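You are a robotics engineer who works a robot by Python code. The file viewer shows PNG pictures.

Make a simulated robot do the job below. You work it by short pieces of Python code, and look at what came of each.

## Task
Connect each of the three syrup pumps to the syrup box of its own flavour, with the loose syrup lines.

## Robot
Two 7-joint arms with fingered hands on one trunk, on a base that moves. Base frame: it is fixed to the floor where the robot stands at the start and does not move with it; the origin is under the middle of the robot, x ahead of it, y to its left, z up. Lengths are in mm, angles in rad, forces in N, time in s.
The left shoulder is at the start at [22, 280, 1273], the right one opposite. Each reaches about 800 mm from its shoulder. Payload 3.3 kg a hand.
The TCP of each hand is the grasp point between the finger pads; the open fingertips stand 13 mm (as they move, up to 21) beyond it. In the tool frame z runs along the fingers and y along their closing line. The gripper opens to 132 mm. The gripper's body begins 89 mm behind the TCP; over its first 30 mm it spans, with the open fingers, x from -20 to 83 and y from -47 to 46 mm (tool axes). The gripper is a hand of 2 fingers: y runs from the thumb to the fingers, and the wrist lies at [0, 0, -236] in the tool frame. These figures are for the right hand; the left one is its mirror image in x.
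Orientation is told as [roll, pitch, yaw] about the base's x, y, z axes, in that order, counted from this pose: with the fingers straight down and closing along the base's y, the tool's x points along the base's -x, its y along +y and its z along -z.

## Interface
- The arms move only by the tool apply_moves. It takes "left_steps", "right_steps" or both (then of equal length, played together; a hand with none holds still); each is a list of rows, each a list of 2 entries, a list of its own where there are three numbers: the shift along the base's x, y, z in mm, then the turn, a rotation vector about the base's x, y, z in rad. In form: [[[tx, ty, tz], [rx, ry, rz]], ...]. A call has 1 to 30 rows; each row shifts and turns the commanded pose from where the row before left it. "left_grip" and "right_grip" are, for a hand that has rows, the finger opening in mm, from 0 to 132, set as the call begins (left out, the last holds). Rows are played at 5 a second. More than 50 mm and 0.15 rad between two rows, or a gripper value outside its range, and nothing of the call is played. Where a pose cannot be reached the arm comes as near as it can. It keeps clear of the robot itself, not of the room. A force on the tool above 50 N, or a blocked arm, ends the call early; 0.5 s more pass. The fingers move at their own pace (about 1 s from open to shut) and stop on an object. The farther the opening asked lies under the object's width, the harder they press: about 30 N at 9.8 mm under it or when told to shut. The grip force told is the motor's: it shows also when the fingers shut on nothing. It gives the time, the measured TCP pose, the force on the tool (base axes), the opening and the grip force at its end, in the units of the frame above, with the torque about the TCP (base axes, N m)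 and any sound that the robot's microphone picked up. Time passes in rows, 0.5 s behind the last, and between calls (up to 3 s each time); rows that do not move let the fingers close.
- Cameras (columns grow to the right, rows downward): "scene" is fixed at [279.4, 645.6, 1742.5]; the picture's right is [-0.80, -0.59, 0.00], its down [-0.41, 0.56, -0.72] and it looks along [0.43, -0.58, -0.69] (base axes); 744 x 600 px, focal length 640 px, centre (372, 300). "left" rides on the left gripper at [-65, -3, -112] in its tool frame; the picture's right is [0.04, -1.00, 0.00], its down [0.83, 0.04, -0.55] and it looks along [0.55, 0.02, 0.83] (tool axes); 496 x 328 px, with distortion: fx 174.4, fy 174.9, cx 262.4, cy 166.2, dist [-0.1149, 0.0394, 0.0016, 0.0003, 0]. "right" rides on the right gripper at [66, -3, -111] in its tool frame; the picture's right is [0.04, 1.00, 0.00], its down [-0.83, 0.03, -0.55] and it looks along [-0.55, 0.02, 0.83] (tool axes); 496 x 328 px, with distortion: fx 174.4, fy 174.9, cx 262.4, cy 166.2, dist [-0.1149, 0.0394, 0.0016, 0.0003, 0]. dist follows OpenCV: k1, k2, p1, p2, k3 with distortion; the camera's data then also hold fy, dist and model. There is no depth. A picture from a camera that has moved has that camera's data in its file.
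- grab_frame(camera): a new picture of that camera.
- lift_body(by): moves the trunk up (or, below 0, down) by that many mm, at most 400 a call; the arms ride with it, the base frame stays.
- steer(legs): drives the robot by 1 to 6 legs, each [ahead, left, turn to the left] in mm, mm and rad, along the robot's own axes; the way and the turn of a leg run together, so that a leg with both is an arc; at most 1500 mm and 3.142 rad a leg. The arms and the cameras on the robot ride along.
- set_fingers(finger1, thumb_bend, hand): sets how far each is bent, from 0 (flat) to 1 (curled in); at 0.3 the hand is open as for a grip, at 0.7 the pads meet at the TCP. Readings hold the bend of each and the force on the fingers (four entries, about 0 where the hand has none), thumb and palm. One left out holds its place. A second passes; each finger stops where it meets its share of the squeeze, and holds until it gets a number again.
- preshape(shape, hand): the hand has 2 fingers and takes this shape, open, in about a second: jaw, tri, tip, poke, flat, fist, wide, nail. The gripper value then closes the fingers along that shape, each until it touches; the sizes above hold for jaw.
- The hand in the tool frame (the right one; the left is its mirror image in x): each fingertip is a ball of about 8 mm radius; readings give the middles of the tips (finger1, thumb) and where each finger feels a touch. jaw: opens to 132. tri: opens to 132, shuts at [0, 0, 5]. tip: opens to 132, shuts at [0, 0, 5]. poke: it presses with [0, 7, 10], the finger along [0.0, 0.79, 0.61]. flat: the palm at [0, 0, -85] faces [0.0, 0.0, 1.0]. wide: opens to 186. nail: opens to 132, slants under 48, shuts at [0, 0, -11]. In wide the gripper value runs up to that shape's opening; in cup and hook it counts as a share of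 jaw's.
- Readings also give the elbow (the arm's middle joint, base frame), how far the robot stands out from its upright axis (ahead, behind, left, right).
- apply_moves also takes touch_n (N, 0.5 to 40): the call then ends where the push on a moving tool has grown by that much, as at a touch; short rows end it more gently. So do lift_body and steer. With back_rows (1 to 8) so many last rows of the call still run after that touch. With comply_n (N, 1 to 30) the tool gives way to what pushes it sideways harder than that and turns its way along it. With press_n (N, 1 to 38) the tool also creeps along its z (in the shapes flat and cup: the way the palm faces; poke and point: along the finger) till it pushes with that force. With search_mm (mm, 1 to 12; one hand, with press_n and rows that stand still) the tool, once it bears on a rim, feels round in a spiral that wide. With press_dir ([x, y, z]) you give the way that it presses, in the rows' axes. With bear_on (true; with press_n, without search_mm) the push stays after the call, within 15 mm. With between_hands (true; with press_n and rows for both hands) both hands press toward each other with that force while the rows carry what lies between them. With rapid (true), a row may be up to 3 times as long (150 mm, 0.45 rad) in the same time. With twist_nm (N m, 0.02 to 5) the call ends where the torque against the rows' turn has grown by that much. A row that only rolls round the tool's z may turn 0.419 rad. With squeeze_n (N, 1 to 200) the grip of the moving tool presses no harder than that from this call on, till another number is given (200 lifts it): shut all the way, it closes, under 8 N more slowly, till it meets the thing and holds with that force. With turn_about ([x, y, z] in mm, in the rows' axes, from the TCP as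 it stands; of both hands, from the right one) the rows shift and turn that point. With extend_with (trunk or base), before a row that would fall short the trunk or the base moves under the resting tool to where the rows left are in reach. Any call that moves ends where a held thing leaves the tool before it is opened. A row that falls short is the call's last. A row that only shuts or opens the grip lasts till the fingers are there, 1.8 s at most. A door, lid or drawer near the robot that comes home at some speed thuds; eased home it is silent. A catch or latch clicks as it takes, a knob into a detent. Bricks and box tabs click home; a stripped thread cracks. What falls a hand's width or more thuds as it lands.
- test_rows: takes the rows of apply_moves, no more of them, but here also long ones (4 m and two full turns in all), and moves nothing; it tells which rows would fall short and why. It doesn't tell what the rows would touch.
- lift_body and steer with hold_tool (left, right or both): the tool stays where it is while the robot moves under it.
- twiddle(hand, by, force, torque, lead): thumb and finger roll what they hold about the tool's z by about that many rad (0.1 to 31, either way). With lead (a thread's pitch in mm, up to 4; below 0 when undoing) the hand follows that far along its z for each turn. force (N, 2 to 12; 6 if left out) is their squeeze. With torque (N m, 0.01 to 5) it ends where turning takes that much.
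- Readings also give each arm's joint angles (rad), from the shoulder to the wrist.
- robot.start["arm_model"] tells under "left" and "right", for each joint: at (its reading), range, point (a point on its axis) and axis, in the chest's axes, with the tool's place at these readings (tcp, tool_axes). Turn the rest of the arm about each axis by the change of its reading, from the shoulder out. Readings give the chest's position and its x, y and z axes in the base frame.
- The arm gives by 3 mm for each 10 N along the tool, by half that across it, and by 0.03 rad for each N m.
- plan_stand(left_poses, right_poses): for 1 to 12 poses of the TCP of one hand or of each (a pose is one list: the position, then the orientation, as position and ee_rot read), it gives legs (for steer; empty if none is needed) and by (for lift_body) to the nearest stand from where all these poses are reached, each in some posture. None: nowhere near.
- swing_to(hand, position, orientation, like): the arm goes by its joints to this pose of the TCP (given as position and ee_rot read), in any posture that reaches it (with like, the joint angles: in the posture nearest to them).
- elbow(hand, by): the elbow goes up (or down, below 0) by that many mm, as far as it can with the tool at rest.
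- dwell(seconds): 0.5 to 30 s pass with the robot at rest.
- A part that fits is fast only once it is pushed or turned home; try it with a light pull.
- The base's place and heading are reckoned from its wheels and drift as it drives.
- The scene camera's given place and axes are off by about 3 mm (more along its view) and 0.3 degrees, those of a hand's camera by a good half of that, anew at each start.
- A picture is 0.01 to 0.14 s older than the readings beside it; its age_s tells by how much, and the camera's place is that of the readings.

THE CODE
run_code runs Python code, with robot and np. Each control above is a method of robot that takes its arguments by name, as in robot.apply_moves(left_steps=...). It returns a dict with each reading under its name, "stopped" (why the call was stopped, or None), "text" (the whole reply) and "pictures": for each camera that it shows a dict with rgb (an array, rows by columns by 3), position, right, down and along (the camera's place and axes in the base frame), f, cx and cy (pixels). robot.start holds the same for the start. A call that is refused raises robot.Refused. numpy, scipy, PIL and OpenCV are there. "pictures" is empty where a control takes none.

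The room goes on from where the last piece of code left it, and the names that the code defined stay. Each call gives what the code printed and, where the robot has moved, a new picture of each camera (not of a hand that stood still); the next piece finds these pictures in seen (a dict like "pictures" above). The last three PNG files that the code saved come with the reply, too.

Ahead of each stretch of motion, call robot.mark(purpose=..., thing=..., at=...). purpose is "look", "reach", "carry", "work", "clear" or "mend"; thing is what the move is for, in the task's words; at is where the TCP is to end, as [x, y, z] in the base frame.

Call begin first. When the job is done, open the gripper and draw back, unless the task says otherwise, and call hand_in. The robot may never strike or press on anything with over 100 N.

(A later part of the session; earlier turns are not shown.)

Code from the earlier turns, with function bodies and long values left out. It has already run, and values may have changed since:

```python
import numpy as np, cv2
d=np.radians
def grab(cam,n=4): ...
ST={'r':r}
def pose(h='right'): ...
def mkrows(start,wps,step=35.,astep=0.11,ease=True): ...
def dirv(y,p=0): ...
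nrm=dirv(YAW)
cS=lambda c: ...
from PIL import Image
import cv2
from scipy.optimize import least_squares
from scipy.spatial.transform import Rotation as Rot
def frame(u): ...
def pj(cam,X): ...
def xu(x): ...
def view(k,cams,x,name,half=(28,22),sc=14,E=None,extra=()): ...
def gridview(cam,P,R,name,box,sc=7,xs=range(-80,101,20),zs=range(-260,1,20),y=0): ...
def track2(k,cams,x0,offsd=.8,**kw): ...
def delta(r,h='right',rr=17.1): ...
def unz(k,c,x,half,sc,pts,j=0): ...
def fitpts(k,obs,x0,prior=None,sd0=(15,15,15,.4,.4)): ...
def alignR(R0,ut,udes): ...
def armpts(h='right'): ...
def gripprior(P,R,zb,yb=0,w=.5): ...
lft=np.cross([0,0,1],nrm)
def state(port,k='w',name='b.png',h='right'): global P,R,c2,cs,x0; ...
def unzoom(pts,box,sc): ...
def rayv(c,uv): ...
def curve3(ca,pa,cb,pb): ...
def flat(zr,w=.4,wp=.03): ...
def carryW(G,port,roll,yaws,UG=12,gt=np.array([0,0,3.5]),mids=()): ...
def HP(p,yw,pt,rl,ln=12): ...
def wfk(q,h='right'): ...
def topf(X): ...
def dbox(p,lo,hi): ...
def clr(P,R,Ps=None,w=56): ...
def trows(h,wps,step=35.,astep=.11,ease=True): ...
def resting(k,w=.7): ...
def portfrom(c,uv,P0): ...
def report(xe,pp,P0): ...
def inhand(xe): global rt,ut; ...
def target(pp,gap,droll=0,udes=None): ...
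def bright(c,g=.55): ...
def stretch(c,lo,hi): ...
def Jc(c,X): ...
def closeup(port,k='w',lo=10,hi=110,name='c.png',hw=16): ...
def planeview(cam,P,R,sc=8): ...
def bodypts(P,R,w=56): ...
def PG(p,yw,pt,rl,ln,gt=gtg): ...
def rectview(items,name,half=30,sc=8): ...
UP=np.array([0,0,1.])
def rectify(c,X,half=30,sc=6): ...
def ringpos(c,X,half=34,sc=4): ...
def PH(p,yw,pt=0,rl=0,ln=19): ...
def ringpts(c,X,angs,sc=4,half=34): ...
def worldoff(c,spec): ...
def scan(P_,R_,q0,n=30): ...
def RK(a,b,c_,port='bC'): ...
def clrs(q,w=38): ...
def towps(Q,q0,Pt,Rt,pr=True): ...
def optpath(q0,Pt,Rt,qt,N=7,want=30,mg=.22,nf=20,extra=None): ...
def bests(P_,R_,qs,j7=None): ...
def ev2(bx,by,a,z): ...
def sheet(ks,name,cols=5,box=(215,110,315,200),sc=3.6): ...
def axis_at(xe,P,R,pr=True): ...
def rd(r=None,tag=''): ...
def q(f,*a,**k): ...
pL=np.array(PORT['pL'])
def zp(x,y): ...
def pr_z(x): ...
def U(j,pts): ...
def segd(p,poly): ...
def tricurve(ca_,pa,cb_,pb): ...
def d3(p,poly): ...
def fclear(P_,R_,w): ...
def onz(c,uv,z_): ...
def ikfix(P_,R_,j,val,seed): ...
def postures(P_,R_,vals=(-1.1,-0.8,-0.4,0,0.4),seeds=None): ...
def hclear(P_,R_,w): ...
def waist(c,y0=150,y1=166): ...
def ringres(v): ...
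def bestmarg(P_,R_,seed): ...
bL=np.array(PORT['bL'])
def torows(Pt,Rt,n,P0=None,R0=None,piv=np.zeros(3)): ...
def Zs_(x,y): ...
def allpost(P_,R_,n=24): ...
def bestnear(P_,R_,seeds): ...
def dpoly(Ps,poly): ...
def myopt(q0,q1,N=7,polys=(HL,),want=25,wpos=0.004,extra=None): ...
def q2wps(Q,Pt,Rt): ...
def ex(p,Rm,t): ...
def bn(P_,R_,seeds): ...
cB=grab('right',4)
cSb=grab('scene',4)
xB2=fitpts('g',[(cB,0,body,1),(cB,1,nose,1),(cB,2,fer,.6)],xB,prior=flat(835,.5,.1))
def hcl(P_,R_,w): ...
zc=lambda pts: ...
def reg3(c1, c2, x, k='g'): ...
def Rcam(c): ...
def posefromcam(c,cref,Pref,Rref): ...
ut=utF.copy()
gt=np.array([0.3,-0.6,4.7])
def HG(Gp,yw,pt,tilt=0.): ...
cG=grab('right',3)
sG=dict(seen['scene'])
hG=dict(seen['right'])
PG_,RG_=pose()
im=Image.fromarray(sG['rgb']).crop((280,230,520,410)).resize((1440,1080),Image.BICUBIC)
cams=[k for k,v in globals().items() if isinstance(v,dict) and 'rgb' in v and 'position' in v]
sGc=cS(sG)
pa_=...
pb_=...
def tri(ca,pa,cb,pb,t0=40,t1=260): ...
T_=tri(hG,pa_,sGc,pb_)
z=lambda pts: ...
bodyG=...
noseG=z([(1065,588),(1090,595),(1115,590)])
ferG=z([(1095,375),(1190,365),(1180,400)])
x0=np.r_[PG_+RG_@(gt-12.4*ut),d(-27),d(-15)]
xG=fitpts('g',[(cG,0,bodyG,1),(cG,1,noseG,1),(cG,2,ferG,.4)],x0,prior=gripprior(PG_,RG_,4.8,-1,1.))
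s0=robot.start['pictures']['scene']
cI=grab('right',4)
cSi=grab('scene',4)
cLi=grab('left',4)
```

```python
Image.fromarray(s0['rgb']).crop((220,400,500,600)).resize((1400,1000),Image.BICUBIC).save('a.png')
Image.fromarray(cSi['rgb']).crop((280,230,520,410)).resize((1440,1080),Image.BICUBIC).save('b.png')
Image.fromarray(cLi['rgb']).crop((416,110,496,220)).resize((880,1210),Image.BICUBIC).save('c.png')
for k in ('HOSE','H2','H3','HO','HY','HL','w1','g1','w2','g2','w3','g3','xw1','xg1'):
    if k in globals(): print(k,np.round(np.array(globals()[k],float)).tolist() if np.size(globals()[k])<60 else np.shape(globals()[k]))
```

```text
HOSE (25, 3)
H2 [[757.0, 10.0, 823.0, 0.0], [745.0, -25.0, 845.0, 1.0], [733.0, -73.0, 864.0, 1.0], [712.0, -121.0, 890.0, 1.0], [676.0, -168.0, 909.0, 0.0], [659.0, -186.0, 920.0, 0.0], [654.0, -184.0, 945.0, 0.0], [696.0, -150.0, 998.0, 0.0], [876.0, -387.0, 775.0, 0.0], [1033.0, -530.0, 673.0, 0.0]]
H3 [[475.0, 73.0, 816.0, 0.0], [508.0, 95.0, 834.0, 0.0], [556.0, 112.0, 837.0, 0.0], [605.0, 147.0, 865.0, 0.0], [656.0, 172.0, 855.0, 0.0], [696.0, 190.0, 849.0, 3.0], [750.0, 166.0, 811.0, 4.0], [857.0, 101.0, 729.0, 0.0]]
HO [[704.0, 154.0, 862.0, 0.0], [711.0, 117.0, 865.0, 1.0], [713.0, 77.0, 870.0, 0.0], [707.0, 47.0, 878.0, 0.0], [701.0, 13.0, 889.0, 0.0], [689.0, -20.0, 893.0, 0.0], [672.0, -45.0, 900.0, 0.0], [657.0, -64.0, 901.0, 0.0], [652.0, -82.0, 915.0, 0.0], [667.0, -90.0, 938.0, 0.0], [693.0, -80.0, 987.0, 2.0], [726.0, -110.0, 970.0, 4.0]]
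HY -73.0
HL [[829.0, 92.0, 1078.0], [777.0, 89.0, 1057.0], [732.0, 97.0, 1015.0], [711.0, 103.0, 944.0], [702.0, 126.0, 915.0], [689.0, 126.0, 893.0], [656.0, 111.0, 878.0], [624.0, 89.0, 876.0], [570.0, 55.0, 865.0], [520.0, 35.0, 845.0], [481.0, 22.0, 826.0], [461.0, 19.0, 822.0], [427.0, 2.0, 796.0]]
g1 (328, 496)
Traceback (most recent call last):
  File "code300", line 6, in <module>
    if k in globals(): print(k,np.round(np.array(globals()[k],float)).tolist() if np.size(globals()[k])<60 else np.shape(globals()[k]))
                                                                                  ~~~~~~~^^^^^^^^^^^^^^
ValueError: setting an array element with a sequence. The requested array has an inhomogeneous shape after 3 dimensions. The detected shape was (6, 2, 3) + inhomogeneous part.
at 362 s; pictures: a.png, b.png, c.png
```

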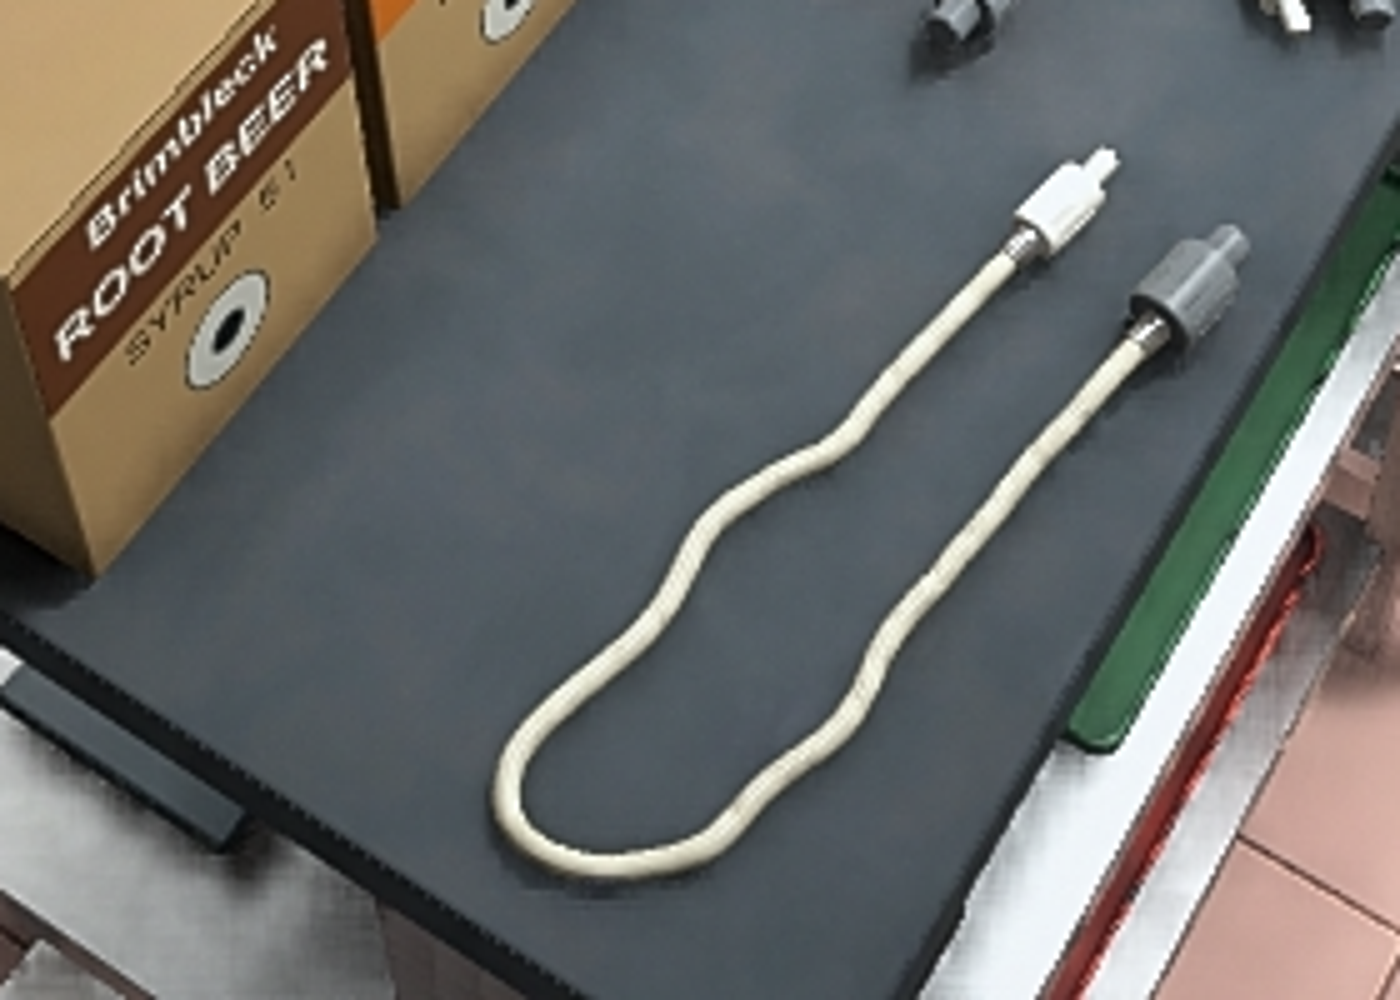

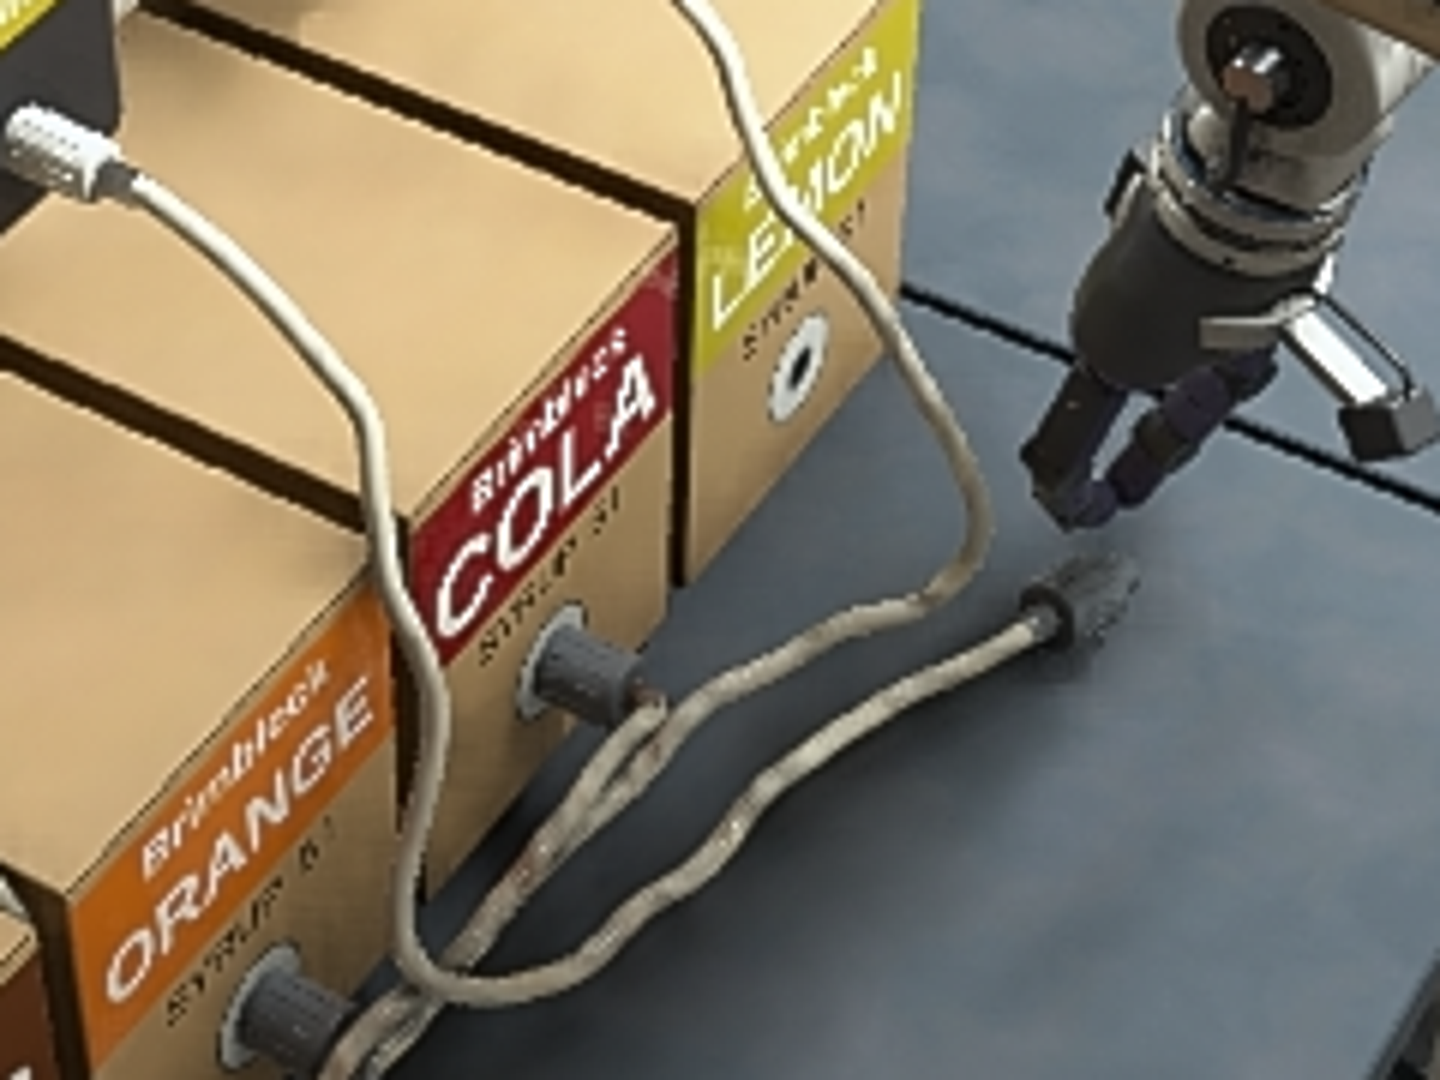

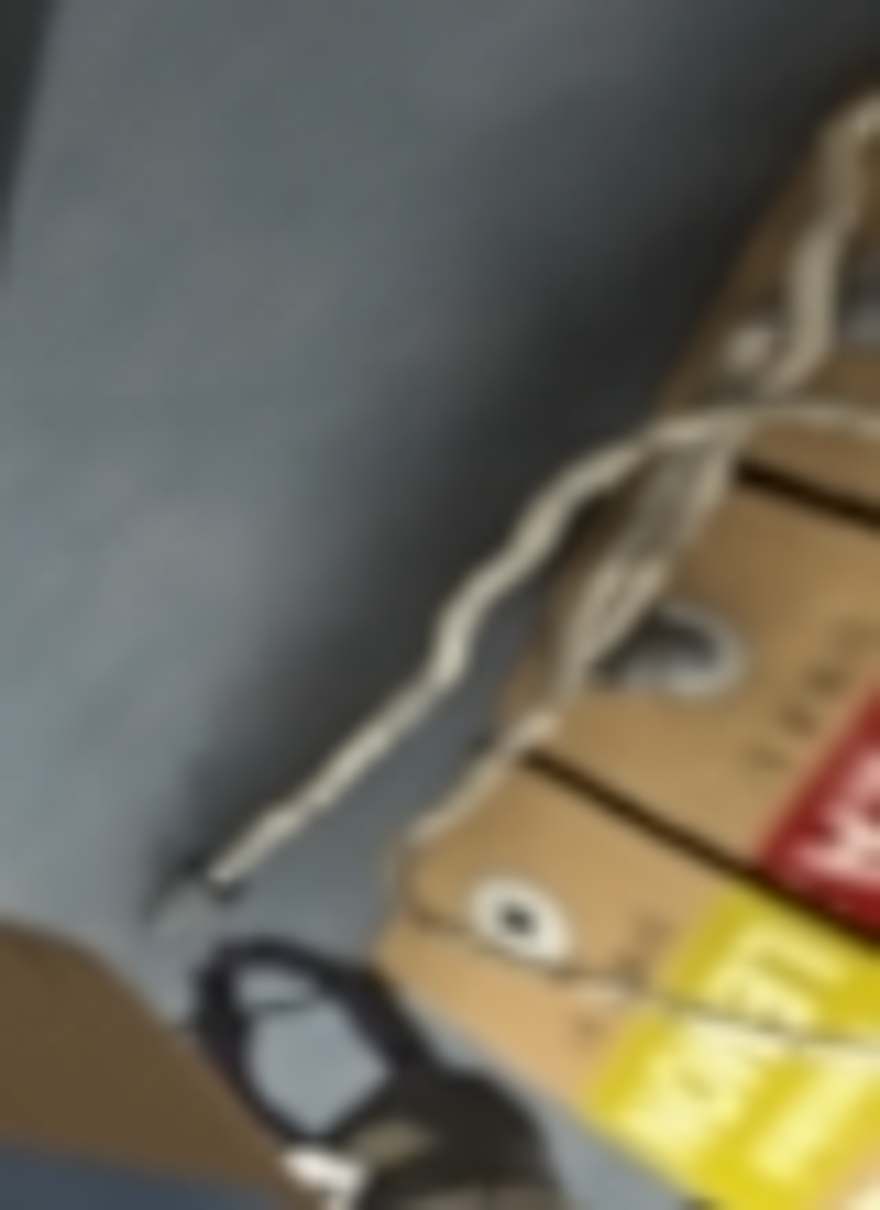

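```python
from scipy.interpolate import splprep, splev
import time
s0c=cS(s0)
def rest_curve(px,sc,org,N=26):
    uv=np.array(px,float)/sc-.5+org
    Pw=np.array([np.ravel(onz(s0c,p,827.5)) for p in uv])[:,:2]
    sl=np.r_[0,np.cumsum(np.linalg.norm(np.diff(Pw,axis=0),axis=1))]
    tck,_=splprep(Pw.T,u=sl,s=len(Pw)*0.5)
    ss=np.linspace(0,sl[-1],2000); C=np.array(splev(ss,tck)).T
    al=np.r_[0,np.cumsum(np.linalg.norm(np.diff(C,axis=0),axis=1))]
    Nn=np.array([np.interp(np.linspace(0,al[-1],N+1),al,C[:,k]) for k in range(2)]).T
    an=np.unwrap(np.arctan2(*np.diff(Nn,axis=0).T[::-1]))
    return al[-1]/N,np.r_[0,np.diff(an),0],Nn
REST={
'C':rest_curve([(1010,262),(960,315),(900,378),(845,440),(815,458),(765,482),(720,515),(693,555),(668,600),(635,642),(580,688),(530,735),(508,790),(525,835),(575,862),(640,866),(700,848),(735,818),(765,785),(810,752),(850,715),(875,668),(900,620),(945,570),(1000,500),(1060,430),(1138,345)],5,[220,400]),
'A':rest_curve([(685,480),(740,452),(800,418),(850,398),(885,372),(930,352),(985,346),(1025,322),(1055,290),(1066,262),(1045,238),(1010,234),(975,255),(940,280),(905,318),(860,350),(825,392),(790,440),(765,478),(745,505)],4,[240,260]),
'B':rest_curve([(920,487),(898,440),(875,398),(848,350),(838,305),(822,268),(795,240),(782,205),(788,160),(815,133),(855,130),(885,150),(900,190),(912,235),(935,280),(950,330),(962,385),(978,435),(990,475)],4,[240,260])}
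for k,v in REST.items(): print(k,'L',round(v[0]*26),np.round(np.degrees(v[1])).astype(int).tolist(),round(np.degrees(v[1].sum())),np.round(v[2][[0,-1]]))
# present plug pose
P,R=pose()
z3=lambda pts:np.array(pts,float)/3-.5
Image.fromarray(cI['rgb']).crop((250,90,350,150)).resize((1400,840),Image.BICUBIC).save('a.png')
```

```text
C L 524 [0, 6, 1, -5, -11, -7, 17, 16, -6, -15, 3, 28, 52, 39, 28, 22, 10, -1, 12, 2, -1, -4, -3, -1, 0, 2, 0] 184 [[560. 130.]
 [510. 131.]]
A L 507 [0, 5, -1, -6, 2, 9, -5, -21, -1, 24, 7, 15, 27, 55, 55, 26, 4, 5, -3, -5, 5, 7, 4, 2, -1, -3, 0] 206 [[660.  14.]
 [630.  10.]]
B L 507 [0, 6, 2, -3, -7, -4, 6, 14, -2, -17, -15, -17, -28, -40, -46, -32, -5, 5, 3, -1, -3, -2, -1, 0, 1, 3, 0] -184 [[572. -46.]
 [550. -72.]]
at 362 s; pictures: a.png
```

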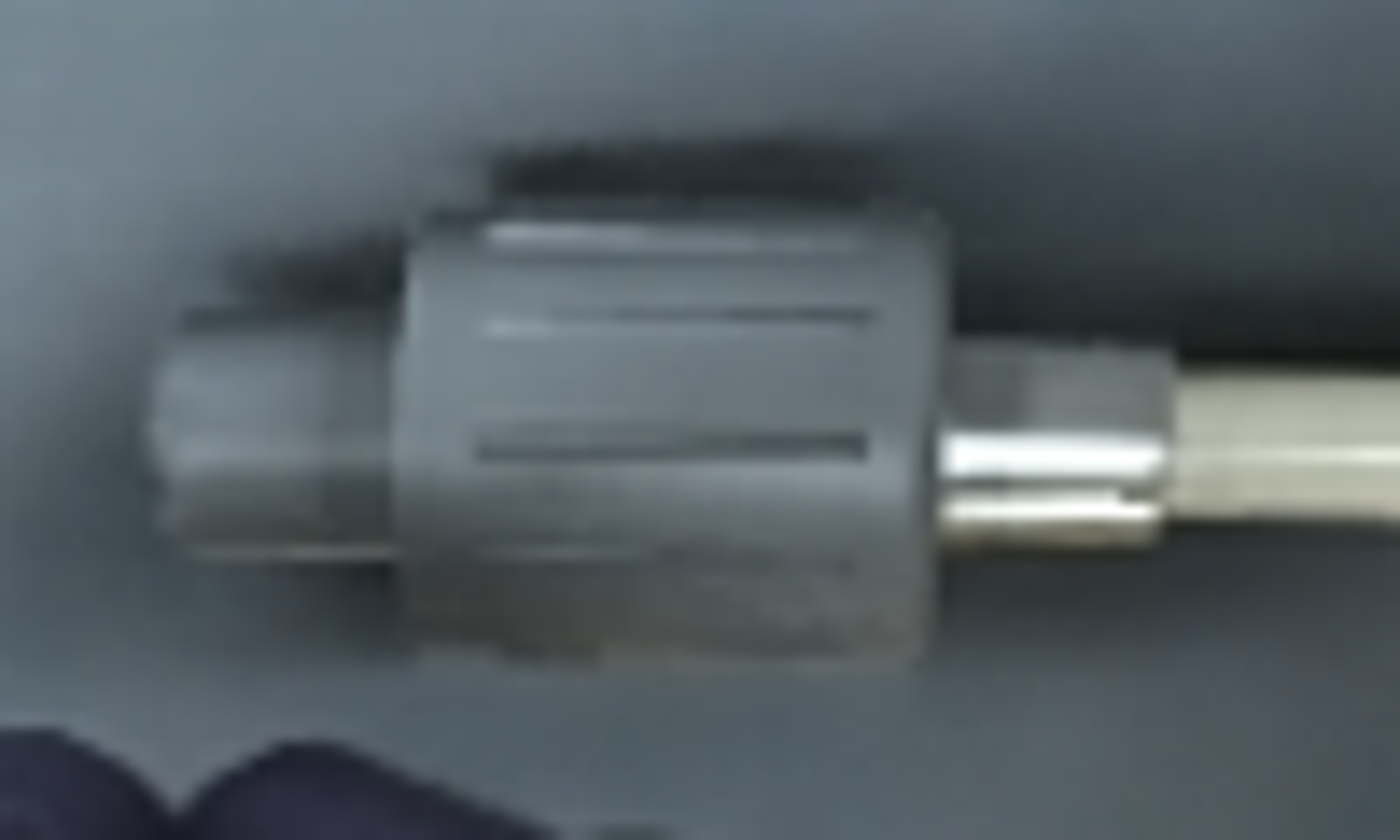

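```python
z=lambda pts:(np.array(pts,float)/14-.5+[250,90])
bodyI=z([(420,218),(500,208),(700,205),(900,208),(945,225),(951,300),(935,600),(915,660),(800,668),(600,664),(410,645),(396,590),(400,280)])
noseI=z([(185,315),(300,315),(155,380),(150,440),(165,520),(200,560),(350,562)])
ferI=z([(1000,338),(1150,345),(1000,552),(1150,548),(1178,365),(1168,530)])
xI=fitpts('g',[(cI,0,bodyI,1),(cI,1,noseI,1),(cI,2,ferI,.6)],np.r_[655,-125,839,d(-100),d(-10)])
xI2=fitpts('g',[(cI,0,bodyI,1),(cI,1,noseI,1),(cI,2,ferI,.6)],xI,prior=lambda x:[(x[2]+27*np.sin(x[4])-12.6*np.cos(x[4])-821.5)/.7])
N_=26
def rexp(v):
    th=np.linalg.norm(v,axis=-1)[...,None,None]+1e-12; k=v/th[...,0]
    K=np.zeros(v.shape[:-1]+(3,3)); K[...,0,1]=-k[...,2];K[...,0,2]=k[...,1];K[...,1,0]=k[...,2];K[...,1,2]=-k[...,0];K[...,2,0]=-k[...,1];K[...,2,1]=k[...,0]
    return np.eye(3)+np.sin(th)*K+(1-np.cos(th))*K@K
P0w=pL-39*nrm
def rod(qs,psi,l,th):
    # qs (B,N+1,3), psi (B,), l (B,)
    B=len(qs); F0=np.column_stack([-nrm,-lft,UP]); Rr=F0@rexp(np.c_[psi,np.zeros(B),np.zeros(B)])
    E=rexp(qs); Z=rexp(np.c_[np.zeros((N_+1,2)),th]); p=np.tile(P0w,(B,1)); Ps=[p]; Rs=[]
    for i in range(N_+1):
        Rr=Rr@Z[i]@E[:,i]; Rs.append(Rr)
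        if i<N_: p=p+Rr[:,:,0]*l[:,None]; Ps.append(p)
    return np.stack(Ps,1),np.stack(Rs,1)
WL=0.0006
def equil(qs,Ps,Rs,l,EI,gj,Fe,Me,ke=1.):
    # Fe,Me: wrench on the hose at its grey end node
    C=(Ps[:,1:]+Ps[:,:-1])/2; wv=-WL*l[:,None]*UP
    Sc=np.concatenate([np.cumsum(C[:,::-1],1)[:,::-1],np.zeros((len(Ps),1,3))],1); n=np.arange(N_,-1,-1)[None,:,None]
    M=Me[:,None]+np.cross(Ps[:,-1:]-Ps,Fe[:,None])+np.cross(Sc-n*Ps,wv[:,None])
    Ml=np.einsum('bnji,bnj->bni',Rs,M); K=(EI/l)[:,None,None]*np.stack([gj,np.ones_like(gj),np.ones_like(gj)],1)[:,None,:]
    return qs-Ml/K
def cdist(A,pts):
    # A (B,n,2) polyline, pts (m,2): signed distance of each pt to the polyline
    a=A[:,None,:-1]; b=A[:,None,1:]; p=pts[None,:,None]; ab=b-a
    t=np.clip(((p-a)*ab).sum(-1)/((ab*ab).sum(-1)+1e-9),0,1); v=p-a-t[...,None]*ab; dd=np.linalg.norm(v,axis=-1)
    i=dd.argmin(-1)[...,None]; sg=np.sign(ab[...,0]*v[...,1]-ab[...,1]*v[...,0])
    return np.take_along_axis(dd*sg,i,-1)[...,0]
sc6=lambda pts:np.array(pts,float)/6-.5+[280,230]
obsI_s=sc6([(1030,630),(980,657),(920,686),(860,722),(800,762),(762,790),(738,828),(708,865),(665,895),(625,930),(590,962),(540,984),(480,992),(430,978),(408,940),(408,870),(425,800),(436,730),(428,675),(395,610),(378,520),(372,430),(350,385),(300,330),(240,265),(190,222)])
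obsG_s=sc6([(1166,545),(1170,575),(1158,610),(1135,645),(1100,680),(1060,710),(1030,745),(1005,772),(965,787),(925,810),(890,845),(840,866),(780,878),(720,876),(675,855),(648,810),(632,740),(612,660),(570,590),(505,535),(450,450),(405,370),(310,305),(220,243)])
obsB_s=sc6([(1050,657),(1000,681),(940,704),(880,737),(820,770),(770,805),(738,845),(705,880),(655,905),(615,940),(580,968),(530,987),(470,993),(425,977),(400,935),(402,870),(422,800),(432,730),(424,672),(392,610),(378,520),(370,430),(350,385),(300,330),(240,265),(190,222)])
obsI_r=np.array([(1040,366),(1100,369),(1160,377),(1220,386),(1280,389),(1340,389),(1400,386),(1470,382)])/3-.5
obsG_r=pa_[1:]
obsB_r=np.array([(325,112),(345,97),(370,83),(400,67),(430,49),(455,30),(480,12)],float)
obsI_l=np.array([(240,862),(300,810),(370,745),(440,680),(455,630),(520,555),(570,485),(660,440),(760,414),(860,420)])/11-.5+[416,110]
sI=cS(cSi); sB=cS(cSb)
im=cv2.resize(cB['rgb'],None,fx=3,fy=3,interpolation=cv2.INTER_CUBIC)
for p in obsB_r: cv2.circle(im,(int(p[0]*3+1.5),int(p[1]*3+1.5)),4,(255,0,0),-1)
Image.fromarray(im).save('a.png')
print(pj(cLi,[bL,xI2[:3]]),np.array([(515,917),(205,890)])/11-.5+[416,110])
```

```text
rear [ 649.7 -123.   843.1] yaw,pitch [-94.3 -16.4] sd [0.3 0.1 0.5 0.6 0.8] res px [-0.2  0.1  0.1  0.6  0.2 -0.2 -0.3  0.6  0.5  0.3 -0.1  0.1  0.  -0.4 -0.2 -0.  -0.   0.2 -0.5 -0.4 -0.4 -0.2 -0.5 -0.1 -0.1 -0.2]
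rear [ 649.9 -123.   842.8] yaw,pitch [-94.1 -16.6] sd [0.4 0.1 0.5 0.7 0.9] res px [-0.2  0.1  0.1  0.5  0.2 -0.2 -0.4  0.5  0.5  0.2 -0.2  0.1  0.  -0.4 -0.2 -0.1 -0.1  0.1 -0.6 -0.5 -0.4 -0.2 -0.5 -0.1 -0.2 -0.3  0. ]
[[464.33 193.88]
 [436.55 190.17]] [[462.32 192.86]
 [434.14 190.41]]
at 362 s; pictures: a.png
```

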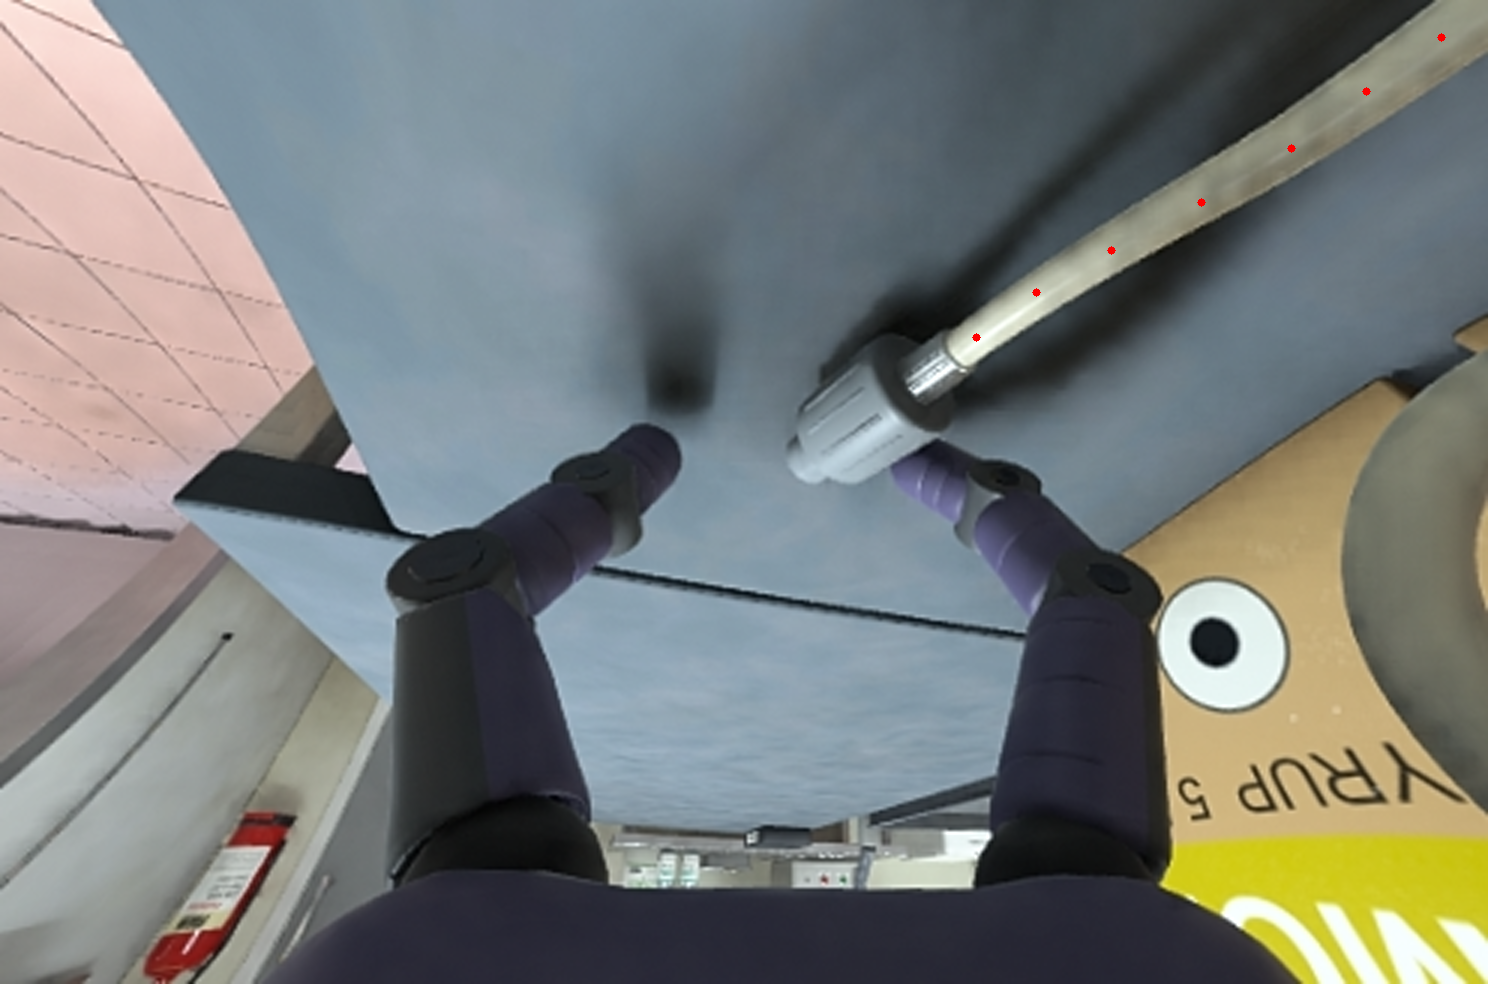

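```python
def pjB(c,Ps): return pj(c,Ps.reshape(-1,3)).reshape(Ps.shape[0],-1,2)
def pjclip(c,Ps):
    o=np.array(c['position']); al=np.array(c['along']); v=Ps-o; zz=v@al
    lat=v-zz[...,None]*al; ln=np.linalg.norm(lat,axis=-1); z2=np.maximum(zz,ln/2.0)
    return pjB(c,o+lat+z2[...,None]*al)
STATES={'I':dict(x=xI2,obs=[(sI,obsI_s,.5),(cI,obsI_r,2.),(cLi,obsI_l+[2.2,.4],.6)],free=True),
        'G':dict(x=xG,obs=[(sGc,obsG_s,.5),(hG,obsG_r,2.)],free=False),
        'B':dict(x=xB2,obs=[(sB,obsB_s,.5),(cB,obsB_r,2.)],free=True)}
def resS(Z,S,th,wq):
    # Z: (B,4+81+6)
    EI=np.exp(Z[:,0]); gj=np.exp(Z[:,1]); psi=Z[:,2]; l=Z[:,3]; qs=Z[:,4:85].reshape(-1,N_+1,3); Fe=Z[:,85:88]*EI[:,None]/1e4; Me=Z[:,88:91]*EI[:,None]/100
    Ps,Rs=rod(qs,psi,l,th); r=[(equil(qs,Ps,Rs,l,EI,gj,Fe,Me)*np.array([2,1,.6])/wq).reshape(len(Z),-1)]
    rear,u=xu(S['x']); r+=[(Ps[:,-1]-(rear-12*u))/1.5,(Rs[:,-1,:,0]-u)/.025]
    for c,pts,sd in S['obs']: r.append(cdist(pjclip(c,Ps),pts)/sd)
    if S['free']: r.append(Z[:,88:91]/.12)
    return np.hstack(r)
def fitrod(th,l0,psi0,keys=('I','G'),Z0=None,wq=.03,nfev=40):
    n=len(keys)
    if Z0 is None: y=np.r_[np.log(2000),0,psi0,l0,np.zeros(87*n)]
    else: y=Z0
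    zs=lambda y,k:np.r_[y[:4],y[4+87*k:4+87*(k+1)]]
    pri=lambda y:np.array([(y[0]-np.log(2000))/1.5,(y[1]+.2)/.7,(y[3]-l0)/.25])
    def f(y): return np.r_[np.concatenate([resS(zs(y,k)[None],STATES[K],th,wq)[0] for k,K in enumerate(keys)]),pri(y)]
    def J(y):
        bl=[]
        for k,K in enumerate(keys):
            z_=zs(y,k); Rr=resS(np.vstack([z_,z_+1e-5*np.eye(91)]),STATES[K],th,wq); j=((Rr[1:]-Rr[0])/1e-5).T
            b=np.zeros((len(j),len(y))); b[:,:4]=j[:,:4]; b[:,4+87*k:4+87*(k+1)]=j[:,4:]; bl.append(b)
        b=np.zeros((3,len(y))); b[0,0]=1/1.5;b[1,1]=1/.7;b[2,3]=4
        return np.vstack(bl+[b])
    return least_squares(f,y,J,loss='soft_l1',max_nfev=nfev,x_scale='jac')
# initial guess: follow a rough 3D curve
def initq(curve,th,psi0,l):
    sl=np.r_[0,np.cumsum(np.linalg.norm(np.diff(curve,axis=0),axis=1))]
    tck,_=splprep(curve.T,u=sl,s=50,k=3); Nn=np.array(splev(np.linspace(0,sl[-1],N_+1),tck)).T; T=np.diff(Nn,axis=0); T/=np.linalg.norm(T,axis=1)[:,None]; T=np.vstack([T,T[-1]])
    Rr=np.column_stack([-nrm,-lft,UP])@rexp(np.array([psi0,0,0.])); qs=[]
    for i in range(N_+1):
        Rr=Rr@rexp(np.array([0,0,th[i]])); t=Rr.T@T[i]; ax=np.cross([1,0,0],t); a=np.arctan2(np.linalg.norm(ax),t[0]); v=ax/(np.linalg.norm(ax)+1e-12)*a; qs.append(v); Rr=Rr@rexp(v)
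    return np.array(qs),sl[-1]
curI=np.array([P0w,(780,88,1060),(735,92,1015),(725,100,950),(730,108,895),(705,95,872),(685,50,868),(672,-10,868),(660,-60,860),(651,-111,846)])
curG=np.array([P0w,(780,78,1068),(730,65,1040),(700,60,985),(690,70,930),(665,62,900),(635,20,885),(615,-50,878),(612,-115,871),(636,-157,863)])
t0=time.time(); OUT={}
for nm in 'CAB':
    l0,th,_=REST[nm]
    for psi0 in np.radians([0,90,180,270]):
        qi,L1=initq(curI,th,psi0,l0)
        s=fitrod(th,l0,psi0,keys=('I',),Z0=np.r_[np.log(2000),0,psi0,l0,qi.ravel(),np.zeros(6)],wq=.06,nfev=25)
        OUT[nm,round(np.degrees(psi0))]=s
        print(nm,round(np.degrees(psi0)),'cost %.1f'%s.cost,'EI %.0f gj %.2f psi %.0f l %.1f'%(np.exp(s.x[0]),np.exp(s.x[1]),np.degrees(s.x[2]),s.x[3]),np.round(s.x[85:88]*np.exp(s.x[0])/1e4,3),round(time.time()-t0))
```

```text
C 0 cost 20.8 EI 1809 gj 0.51 psi 1 l 20.1 [-0.03 -0.02  0.02] 1
C 90 cost 30.8 EI 8468 gj 2.18 psi 89 l 20.2 [0.2  0.19 0.01] 2
C 180 cost 91.3 EI 3315 gj 6.80 psi 178 l 20.5 [0.31 0.44 0.37] 2
C 270 cost 86.2 EI 3405 gj 0.74 psi 267 l 20.6 [0.06 0.16 0.22] 3
A 0 cost 58.8 EI 2572 gj 0.92 psi -1 l 20.1 [-0.03 -0.01  0.01] 4
A 90 cost 56.1 EI 13469 gj 2.38 psi 90 l 20.1 [0.39 0.41 0.07] 4
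A 180 cost 86.4 EI 9325 gj 3.54 psi 178 l 20.3 [0.58 0.84 0.8 ] 5
A 270 cost 93.4 EI 3320 gj 0.95 psi 269 l 20.2 [0.07 0.14 0.17] 6
B 0 cost 78.1 EI 7802 gj 2.78 psi -1 l 20.4 [0.46 0.73 0.74] 7
B 90 cost 78.3 EI 2806 gj 1.10 psi 87 l 20.5 [0.09 0.17 0.21] 7
B 180 cost 48.6 EI 2349 gj 0.65 psi 179 l 20.2 [-0.04 -0.03 -0.01] 8
B 270 cost 52.1 EI 14031 gj 2.28 psi 270 l 20.1 [0.46 0.49 0.12] 9
at 362 s; pictures: none, as the robot has not moved
```

```python
l0,th,_=REST['C']; FIT={}
for ps in (-30,0,30,60):
    psi0=d(ps); qi,_=initq(curI,th,psi0,l0); qg,_=initq(curG,th,psi0,l0)
    y=np.r_[np.log(2000),0,psi0,l0,qi.ravel(),np.zeros(6),qg.ravel(),np.zeros(6),qi.ravel(),np.zeros(6)]
    s=fitrod(th,l0,psi0,keys=('I','G','B'),Z0=y,wq=.06,nfev=40)
    s=fitrod(th,l0,psi0,keys=('I','G','B'),Z0=s.x,wq=.035,nfev=80); FIT[ps]=s; EI=np.exp(s.x[0])
    print(ps,'cost %.1f'%s.cost,'EI %.0f gj %.2f psi %.0f l %.1f'%(EI,np.exp(s.x[1]),np.degrees(s.x[2]),s.x[3]),s.nfev)
    for k,K in enumerate('IGB'):
        z_=s.x[4+87*k:4+87*(k+1)]; Fe=z_[81:84]*EI/1e4; Me=z_[84:]*EI/100
        Ps,Rs=rod(z_[:81].reshape(1,-1,3),s.x[2:3],s.x[3:4],th); Rp=Rs[0,-1]; ex,ey,ez=frame(Rp[:,0])
        Mg=-Me+np.cross(-25*Rp[:,0],-Fe)
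        print('   ',K,'F on plug',np.round(-Fe,3),'M at grip',np.round(Mg,1),'in plug axes(u,left,up)',np.round([Mg@ex,Mg@ey,Mg@ez],1),'tool',np.round(RG_.T@Mg,1) if K=='G' else '','roll %.0f'%np.degrees(np.arctan2(Rp[:,1]@ez,Rp[:,1]@ey)))
```

```text
-30 cost 44.1 EI 1894 gj 0.21 psi -24 l 20.1 80
    I F on plug [ 0.04  0.03 -0.02] M at grip [-2.5  0.4 -2.3] in plug axes(u,left,up) [ 0.5 -2.5 -2.3] tool  roll 36
    G F on plug [0.18 0.12 0.01] M at grip [ -2.8  10.2 -32. ] in plug axes(u,left,up) [  0.1   8.  -32.7] tool [13.   8.7 29.9] roll 69
    B F on plug [ 0.04  0.03 -0.02] M at grip [-1.4  0.2 -2.1] in plug axes(u,left,up) [ 0.5 -1.4 -2. ] tool  roll 30
0 cost 40.5 EI 1830 gj 0.34 psi 3 l 20.2 80
    I F on plug [ 0.03  0.02 -0.03] M at grip [-2.6  0.1 -2.5] in plug axes(u,left,up) [ 0.8 -2.6 -2.3] tool  roll 39
    G F on plug [0.18 0.12 0.01] M at grip [ -2.5   9.2 -31. ] in plug axes(u,left,up) [  0.6   7.2 -31.6] tool [12.1  7.8 29.1] roll 43
    B F on plug [ 0.03  0.01 -0.02] M at grip [-1.5 -0.3 -2.1] in plug axes(u,left,up) [ 1.  -1.5 -1.9] tool  roll 29
30 cost 38.7 EI 2051 gj 0.55 psi 31 l 20.2 80
    I F on plug [ 0.03  0.01 -0.02] M at grip [-1.9  0.5 -2.5] in plug axes(u,left,up) [ 0.3 -1.9 -2.5] tool  roll 57
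    G F on plug [0.19 0.13 0.02] M at grip [ -1.8  11.  -34.4] in plug axes(u,left,up) [  1.2   9.2 -35. ] tool [12.8  9.7 32.4] roll 47
    B F on plug [ 0.03  0.01 -0.01] M at grip [-1.  -0.2 -1.8] in plug axes(u,left,up) [ 0.8 -1.  -1.6] tool  roll 46
60 cost 38.8 EI 2147 gj 0.54 psi 37 l 20.2 80
    I F on plug [ 0.03  0.01 -0.01] M at grip [-1.7  0.8 -2.4] in plug axes(u,left,up) [ 0.1 -1.7 -2.4] tool  roll 61
    G F on plug [0.2  0.13 0.03] M at grip [ -1.7  12.1 -35.7] in plug axes(u,left,up) [  1.   10.2 -36.3] tool [13.3 10.8 33.6] roll 52
    B F on plug [ 0.03  0.01 -0.01] M at grip [-0.8 -0.1 -1.6] in plug axes(u,left,up) [ 0.5 -0.7 -1.5] tool  roll 49
at 362 s; pictures: none, as the robot has not moved
```

```python
def model(s):
    EI=np.exp(s.x[0]); gj=np.exp(s.x[1]); offs=[]; out={}
    for k,K in enumerate('IGB'):
        z_=s.x[4+87*k:4+87*(k+1)]; qs=z_[:81].reshape(1,-1,3); Ps,Rs=rod(qs,s.x[2:3],s.x[3:4],th)
        offs.append(equil(qs,Ps,Rs,s.x[3:4],np.array([EI]),np.array([gj]),z_[None,81:84]*EI/1e4,z_[None,84:]*EI/100)[0]); out[K]=(z_.copy(),Rs[0,-1],Ps[0])
    out.update(EI=EI,gj=gj,psi=s.x[2],l=s.x[3],off=(offs[0]+offs[2])/4+offs[1]/2); return out
def solve(m,Gp,Rp,z0,ug=12.4):
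    # Gp grip point, Rp plug frame (x = axis)
    tgt=Gp-(ug+12)*Rp[:,0]
    def Rz_(Z):
        B=len(Z); qs=Z[:,:81].reshape(B,-1,3); o=np.ones(B); Ps,Rs=rod(qs,m['psi']*o,m['l']*o,th)
        e=equil(qs,Ps,Rs,m['l']*o,m['EI']*o,m['gj']*o,Z[:,81:84]*m['EI']/1e4,Z[:,84:]*m['EI']/100)-m['off']
        return np.hstack([e.reshape(B,-1),(Ps[:,-1]-tgt)/100,Rot.from_matrix(Rs[:,-1]@Rp.T).as_rotvec()])
    z_=z0.copy()
    for it in range(30):
        Rr=Rz_(np.vstack([z_,z_+1e-6*np.eye(87)]))
        if np.abs(Rr[0]).max()<1e-6: break
        dz=np.linalg.solve(((Rr[1:]-Rr[0])/1e-6).T,-Rr[0]); z_+=dz*min(1,.25/np.abs(dz[:81]).max())
    Fe=z_[81:84]*m['EI']/1e4; Me=z_[84:]*m['EI']/100
    Mg=-Me+np.cross(-(ug+12)*Rp[:,0],-Fe)+np.cross(2.5*Rp[:,0],[0,0,-.15])
    return z_,-Fe,Mg
def plugR(yw,pt,rho):
    ex,ey,ez=frame(dirv(d(yw),d(pt))); return np.column_stack([ex,ey,ez])@rexp(np.array([d(rho),0,0]))
def rollof(Rp):
    ex,ey,ez=frame(Rp[:,0]); return np.degrees(np.arctan2(Rp[:,1]@ez,Rp[:,1]@ey))
PATH=[((648,-135,839),-94,-16),((642,-146,847),-78,-14),((645,-157,853),-55,-11),((660,-164,858),-27,-7),((690,-162,863),-5,-2),(bL-nrm*41.6,4.7,0),(bL-nrm*30,4.7,0)]
for ps in (0,30,60):
    m=model(FIT[ps]); r0=rollof(m['I'][1]); print('fit',ps,'roll0',round(r0))
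    for dr in (-30,0,20,40):
        z_=m['I'][0]; line=[]
        for i,(Gp,yw,pt) in enumerate(PATH):
            Rp=plugR(yw,pt,r0+dr*min(1,i/4)); z_,Fp,Mg=solve(m,np.array(Gp,float),Rp,z_); ex,ey,ez=frame(Rp[:,0])
            line.append('(%4.1f %4.1f %5.1f|%3.0f)'%(Mg@ex,Mg@ey,Mg@ez,np.degrees(np.arctan2(Mg@ey,-Mg@ez))))
        print('  dr',dr,' '.join(line[1:]))
```

```text
fit 0 roll0 39
  dr -30 ( 0.9 -0.8 -10.5| -5) ( 1.0  3.0 -20.5|  8) ( 1.2  8.4 -31.1| 15) ( 1.4 11.3 -35.7| 18) ( 1.3 10.4 -33.9| 17) ( 1.3  9.8 -32.8| 17)
  dr 0 ( 0.7 -1.0 -10.6| -5) ( 0.7  2.7 -20.6|  8) ( 0.7  8.2 -31.0| 15) ( 0.7 11.2 -35.4| 18) ( 0.7 10.4 -33.6| 17) ( 0.6  9.7 -32.5| 17)
  dr 20 ( 0.7 -1.1 -10.6| -6) ( 0.5  2.6 -20.6|  7) ( 0.4  7.9 -30.9| 14) ( 0.3 11.0 -35.3| 17) ( 0.2 10.2 -33.5| 17) ( 0.2  9.6 -32.4| 17)
  dr 40 ( 0.6 -1.2 -10.7| -7) ( 0.4  2.3 -20.7|  6) ( 0.2  7.6 -30.9| 14) (-0.1 10.6 -35.2| 17) (-0.3 10.0 -33.4| 17) (-0.3  9.4 -32.3| 16)
fit 30 roll0 57
  dr -30 ( 0.5 -0.0 -11.3| -0) ( 1.0  4.3 -22.5| 11) ( 1.7 10.3 -34.4| 17) ( 2.1 13.6 -39.7| 19) ( 1.9 12.9 -37.7| 19) ( 1.8 12.2 -36.3| 19)
  dr 0 ( 0.2 -0.2 -11.4| -1) ( 0.3  4.1 -22.4| 10) ( 0.6 10.2 -34.0| 17) ( 0.7 13.7 -39.0| 19) ( 0.5 13.0 -37.0| 19) ( 0.4 12.3 -35.7| 19)
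  dr 20 (-0.0 -0.3 -11.4| -2) (-0.1  3.9 -22.4| 10) (-0.1 10.1 -33.8| 17) (-0.3 13.8 -38.6| 20) (-0.5 13.1 -36.5| 20) (-0.6 12.4 -35.3| 19)
  dr 40 (-0.2 -0.4 -11.5| -2) (-0.6  3.8 -22.5| 10) (-0.9 10.1 -33.6| 17) (-1.3 13.9 -38.2| 20) (-1.6 13.3 -36.1| 20) (-1.7 12.5 -34.9| 20)
fit 60 roll0 61
  dr -30 ( 0.3  0.3 -11.6|  2) ( 0.8  5.0 -23.3| 12) ( 1.5 11.3 -35.7| 18) ( 1.9 14.9 -41.2| 20) ( 1.7 14.2 -39.1| 20) ( 1.6 13.5 -37.7| 20)
  dr 0 (-0.1  0.2 -11.7|  1) ( 0.1  4.7 -23.2| 12) ( 0.5 11.2 -35.2| 18) ( 0.6 14.9 -40.5| 20) ( 0.3 14.3 -38.3| 20) ( 0.2 13.6 -37.0| 20)
  dr 20 (-0.3  0.0 -11.8|  0) (-0.4  4.6 -23.2| 11) (-0.3 11.1 -35.0| 18) (-0.5 15.0 -40.0| 21) (-0.7 14.4 -37.8| 21) (-0.8 13.6 -36.5| 20)
  dr 40 (-0.5 -0.1 -11.9| -0) (-0.9  4.4 -23.2| 11) (-1.1 11.0 -34.8| 18) (-1.5 15.1 -39.5| 21) (-1.8 14.5 -37.4| 21) (-1.9 13.7 -36.1| 21)
at 362 s; pictures: none, as the robot has not moved
```

```python
m=model(FIT[30]); r0=rollof(m['I'][1])
z_=m['G'][0]; Rg0=m['G'][1]; Gg=PG_+RG_@gt
print('old state: hinge moment against pitch')
for dp in (-6,0,10,20,30):
    Rp=rexp(RG_[:,1]*d(dp))@Rg0; z_,Fp,Mg=solve(m,Gg,Rp,z_); print('  pitch %.0f'%np.degrees(np.arcsin(Rp[2,0])),np.round(RG_.T@Mg,1))
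z_=m['I'][0]
for Gp,yw,pt in PATH: z_,Fp,Mg=solve(m,np.array(Gp,float),plugR(yw,pt,r0),z_)
for sk in (0,8):
  for tl in (15,19,23):
    Rp0=plugR(4.7,0,r0); hy=rexp(Rp0[:,0]*d(tl))@dirv(d(94.7+sk),0); o=[]
    for dp in (-10,0,10):
        z2,Fp,Mg=solve(m,bL-nrm*35,rexp(hy*d(dp))@Rp0,z_); o.append(round(Mg@hy,1))
    print('end: skew',sk,'tilt',tl,o)
rear,u=xu(xI2); G=rear+12.5*u; print(G)
q0=np.array([-0.599, 1.408, -1.698, 1.349, 0.604, -0.044, 2.993])
for yw in (-80,-84,-88):
    for rl in (-6,-10,-14):
        Pg,Rg=PG(G,yw,-16,rl,20,np.array([0,0,4.4]))
        qq,mm=bestnear(Pg,Rg,[q0]); print(yw,rl,np.round(qq,2),round(mm,2),hcl(Pg,Rg,44),'thumb z',np.round((Pg+Rg@[0,-30,5])[2],1))
```

```text
old state: hinge moment against pitch
  pitch -6 [ 9.4 11.  34.1]
  pitch -12 [12.4  9.9 31.6]
  pitch -22 [16.8  7.8 27.1]
  pitch -32 [20.2  5.4 22.3]
  pitch -42 [22.7  2.9 17.3]
end: skew 0 tilt 15 [np.float64(2.7), np.float64(2.8), np.float64(2.5)]
end: skew 0 tilt 19 [np.float64(-0.1), np.float64(0.1), np.float64(0.1)]
end: skew 0 tilt 23 [np.float64(-2.8), np.float64(-2.5), np.float64(-2.4)]
end: skew 8 tilt 15 [np.float64(1.7), np.float64(2.7), np.float64(3.3)]
end: skew 8 tilt 19 [np.float64(-1.0), np.float64(0.1), np.float64(0.9)]
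end: skew 8 tilt 23 [np.float64(-3.7), np.float64(-2.6), np.float64(-1.6)]
[ 648.99 -134.95  839.19]
-80 -6 [-0.83  1.36 -1.49  1.29  0.71 -0.05  2.89] 0.11 (np.float64(16.1), 6) thumb z 835.6
-80 -10 [-0.82  1.35 -1.51  1.33  0.75 -0.16  2.88] 0.12 (np.float64(19.9), 6) thumb z 833.6
-80 -14 [-0.82  1.33 -1.52  1.36  0.78 -0.26  2.86] 0.14 (np.float64(24.1), 6) thumb z 831.6
-84 -6 [-0.84  1.36 -1.47  1.29  0.69 -0.05  2.95] 0.05 (np.float64(16.9), 6) thumb z 835.6
-84 -10 [-0.84  1.36 -1.48  1.34  0.72 -0.16  2.94] 0.06 (np.float64(20.2), 6) thumb z 833.6
-84 -14 [-0.83  1.34 -1.49  1.38  0.75 -0.26  2.92] 0.08 (np.float64(23.9), 6) thumb z 831.6
-88 -6 [-0.86  1.37 -1.44  1.3   0.68 -0.04  3.02] -0.02 (np.float64(17.8), 6) thumb z 835.6
-88 -10 [-0.85  1.36 -1.45  1.35  0.69 -0.15  3.01] -0.0 (np.float64(20.5), 6) thumb z 833.6
-88 -14 [-0.85  1.35 -1.46  1.4   0.71 -0.26  2.99] 0.01 (np.float64(23.8), 6) thumb z 831.6
at 362 s; pictures: none, as the robot has not moved
```

```python
P,R=pose()
Pg,Rg=PG(G,-84,-16,-5,20,np.array([0,-0.5,4.6]))
Wa=(np.array([652,-152,869.]),Rot.from_matrix([R,Rg]).mean([.45,.55]).as_matrix())
Wb=(Pg+[0.5,-3,17],Rot.from_matrix([R,Rg]).mean([.06,.94]).as_matrix())
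wps=[Wa,Wb,(Pg,Rg)]
rows=mkrows((P,R),wps,14,.12); Pt,Rt=P.copy(),R.copy()
def dplug(p,x):
    rear,u=xu(x); v=p-rear; s=v@u; rr=np.linalg.norm(v-s*u)
    f=lambda s0,s1,r_: np.hypot(max(0,s0-s,s-s1),max(0,rr-r_))
    return min(f(0,27,13),f(27,42,6.7),f(-80,0,5))
for i,rw in enumerate(rows):
    Pt=Pt+rw[0]; Rt=Rot.from_rotvec(rw[1]).as_matrix()@Rt
    ws=(10,52) if i<2 else (52,)
    print(i,np.round(Pt),[[round(dplug(Pt+Rt@np.array([0,s*(w/2+8),5]),xI2)-10,1) for s in (1,-1)] for w in ws],hcl(Pt,Rt,52))
print(trows('right',wps,14,.12))
```

```text
0 [ 658. -165.  864.] [[np.float64(5.7), np.float64(15.5)], [np.float64(5.8), np.float64(28.2)]] (np.float64(11.4), 4)
1 [ 657. -163.  866.] [[np.float64(7.2), np.float64(15.7)], [np.float64(8.9), np.float64(26.6)]] (np.float64(11.9), 4)
2 [ 655. -160.  867.] [[np.float64(11.6), np.float64(25.0)]] (np.float64(13.8), 4)
3 [ 654. -158.  868.] [[np.float64(13.7), np.float64(23.5)]] (np.float64(16.7), 4)
4 [ 653. -155.  869.] [[np.float64(15.5), np.float64(22.5)]] (np.float64(20.3), 4)
5 [ 652. -152.  869.] [[np.float64(17.0), np.float64(20.8)]] (np.float64(24.2), 4)
6 [ 651. -149.  869.] [[np.float64(17.9), np.float64(18.0)]] (np.float64(23.2), 6)
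7 [ 651. -145.  867.] [[np.float64(17.9), np.float64(15.6)]] (np.float64(21.4), 6)
8 [ 650. -141.  865.] [[np.float64(17.2), np.float64(14.1)]] (np.float64(19.8), 6)
9 [ 650. -138.  862.] [[np.float64(15.9), np.float64(12.9)]] (np.float64(18.8), 6)
10 [ 649. -136.  851.] [[np.float64(12.1), np.float64(10.2)]] (np.float64(16.3), 6)
11 [ 649. -135.  844.] [[np.float64(11.0), np.float64(10.0)]] (np.float64(16.0), 6)
every row is in reach
at 362 s; pictures: scene, right
```

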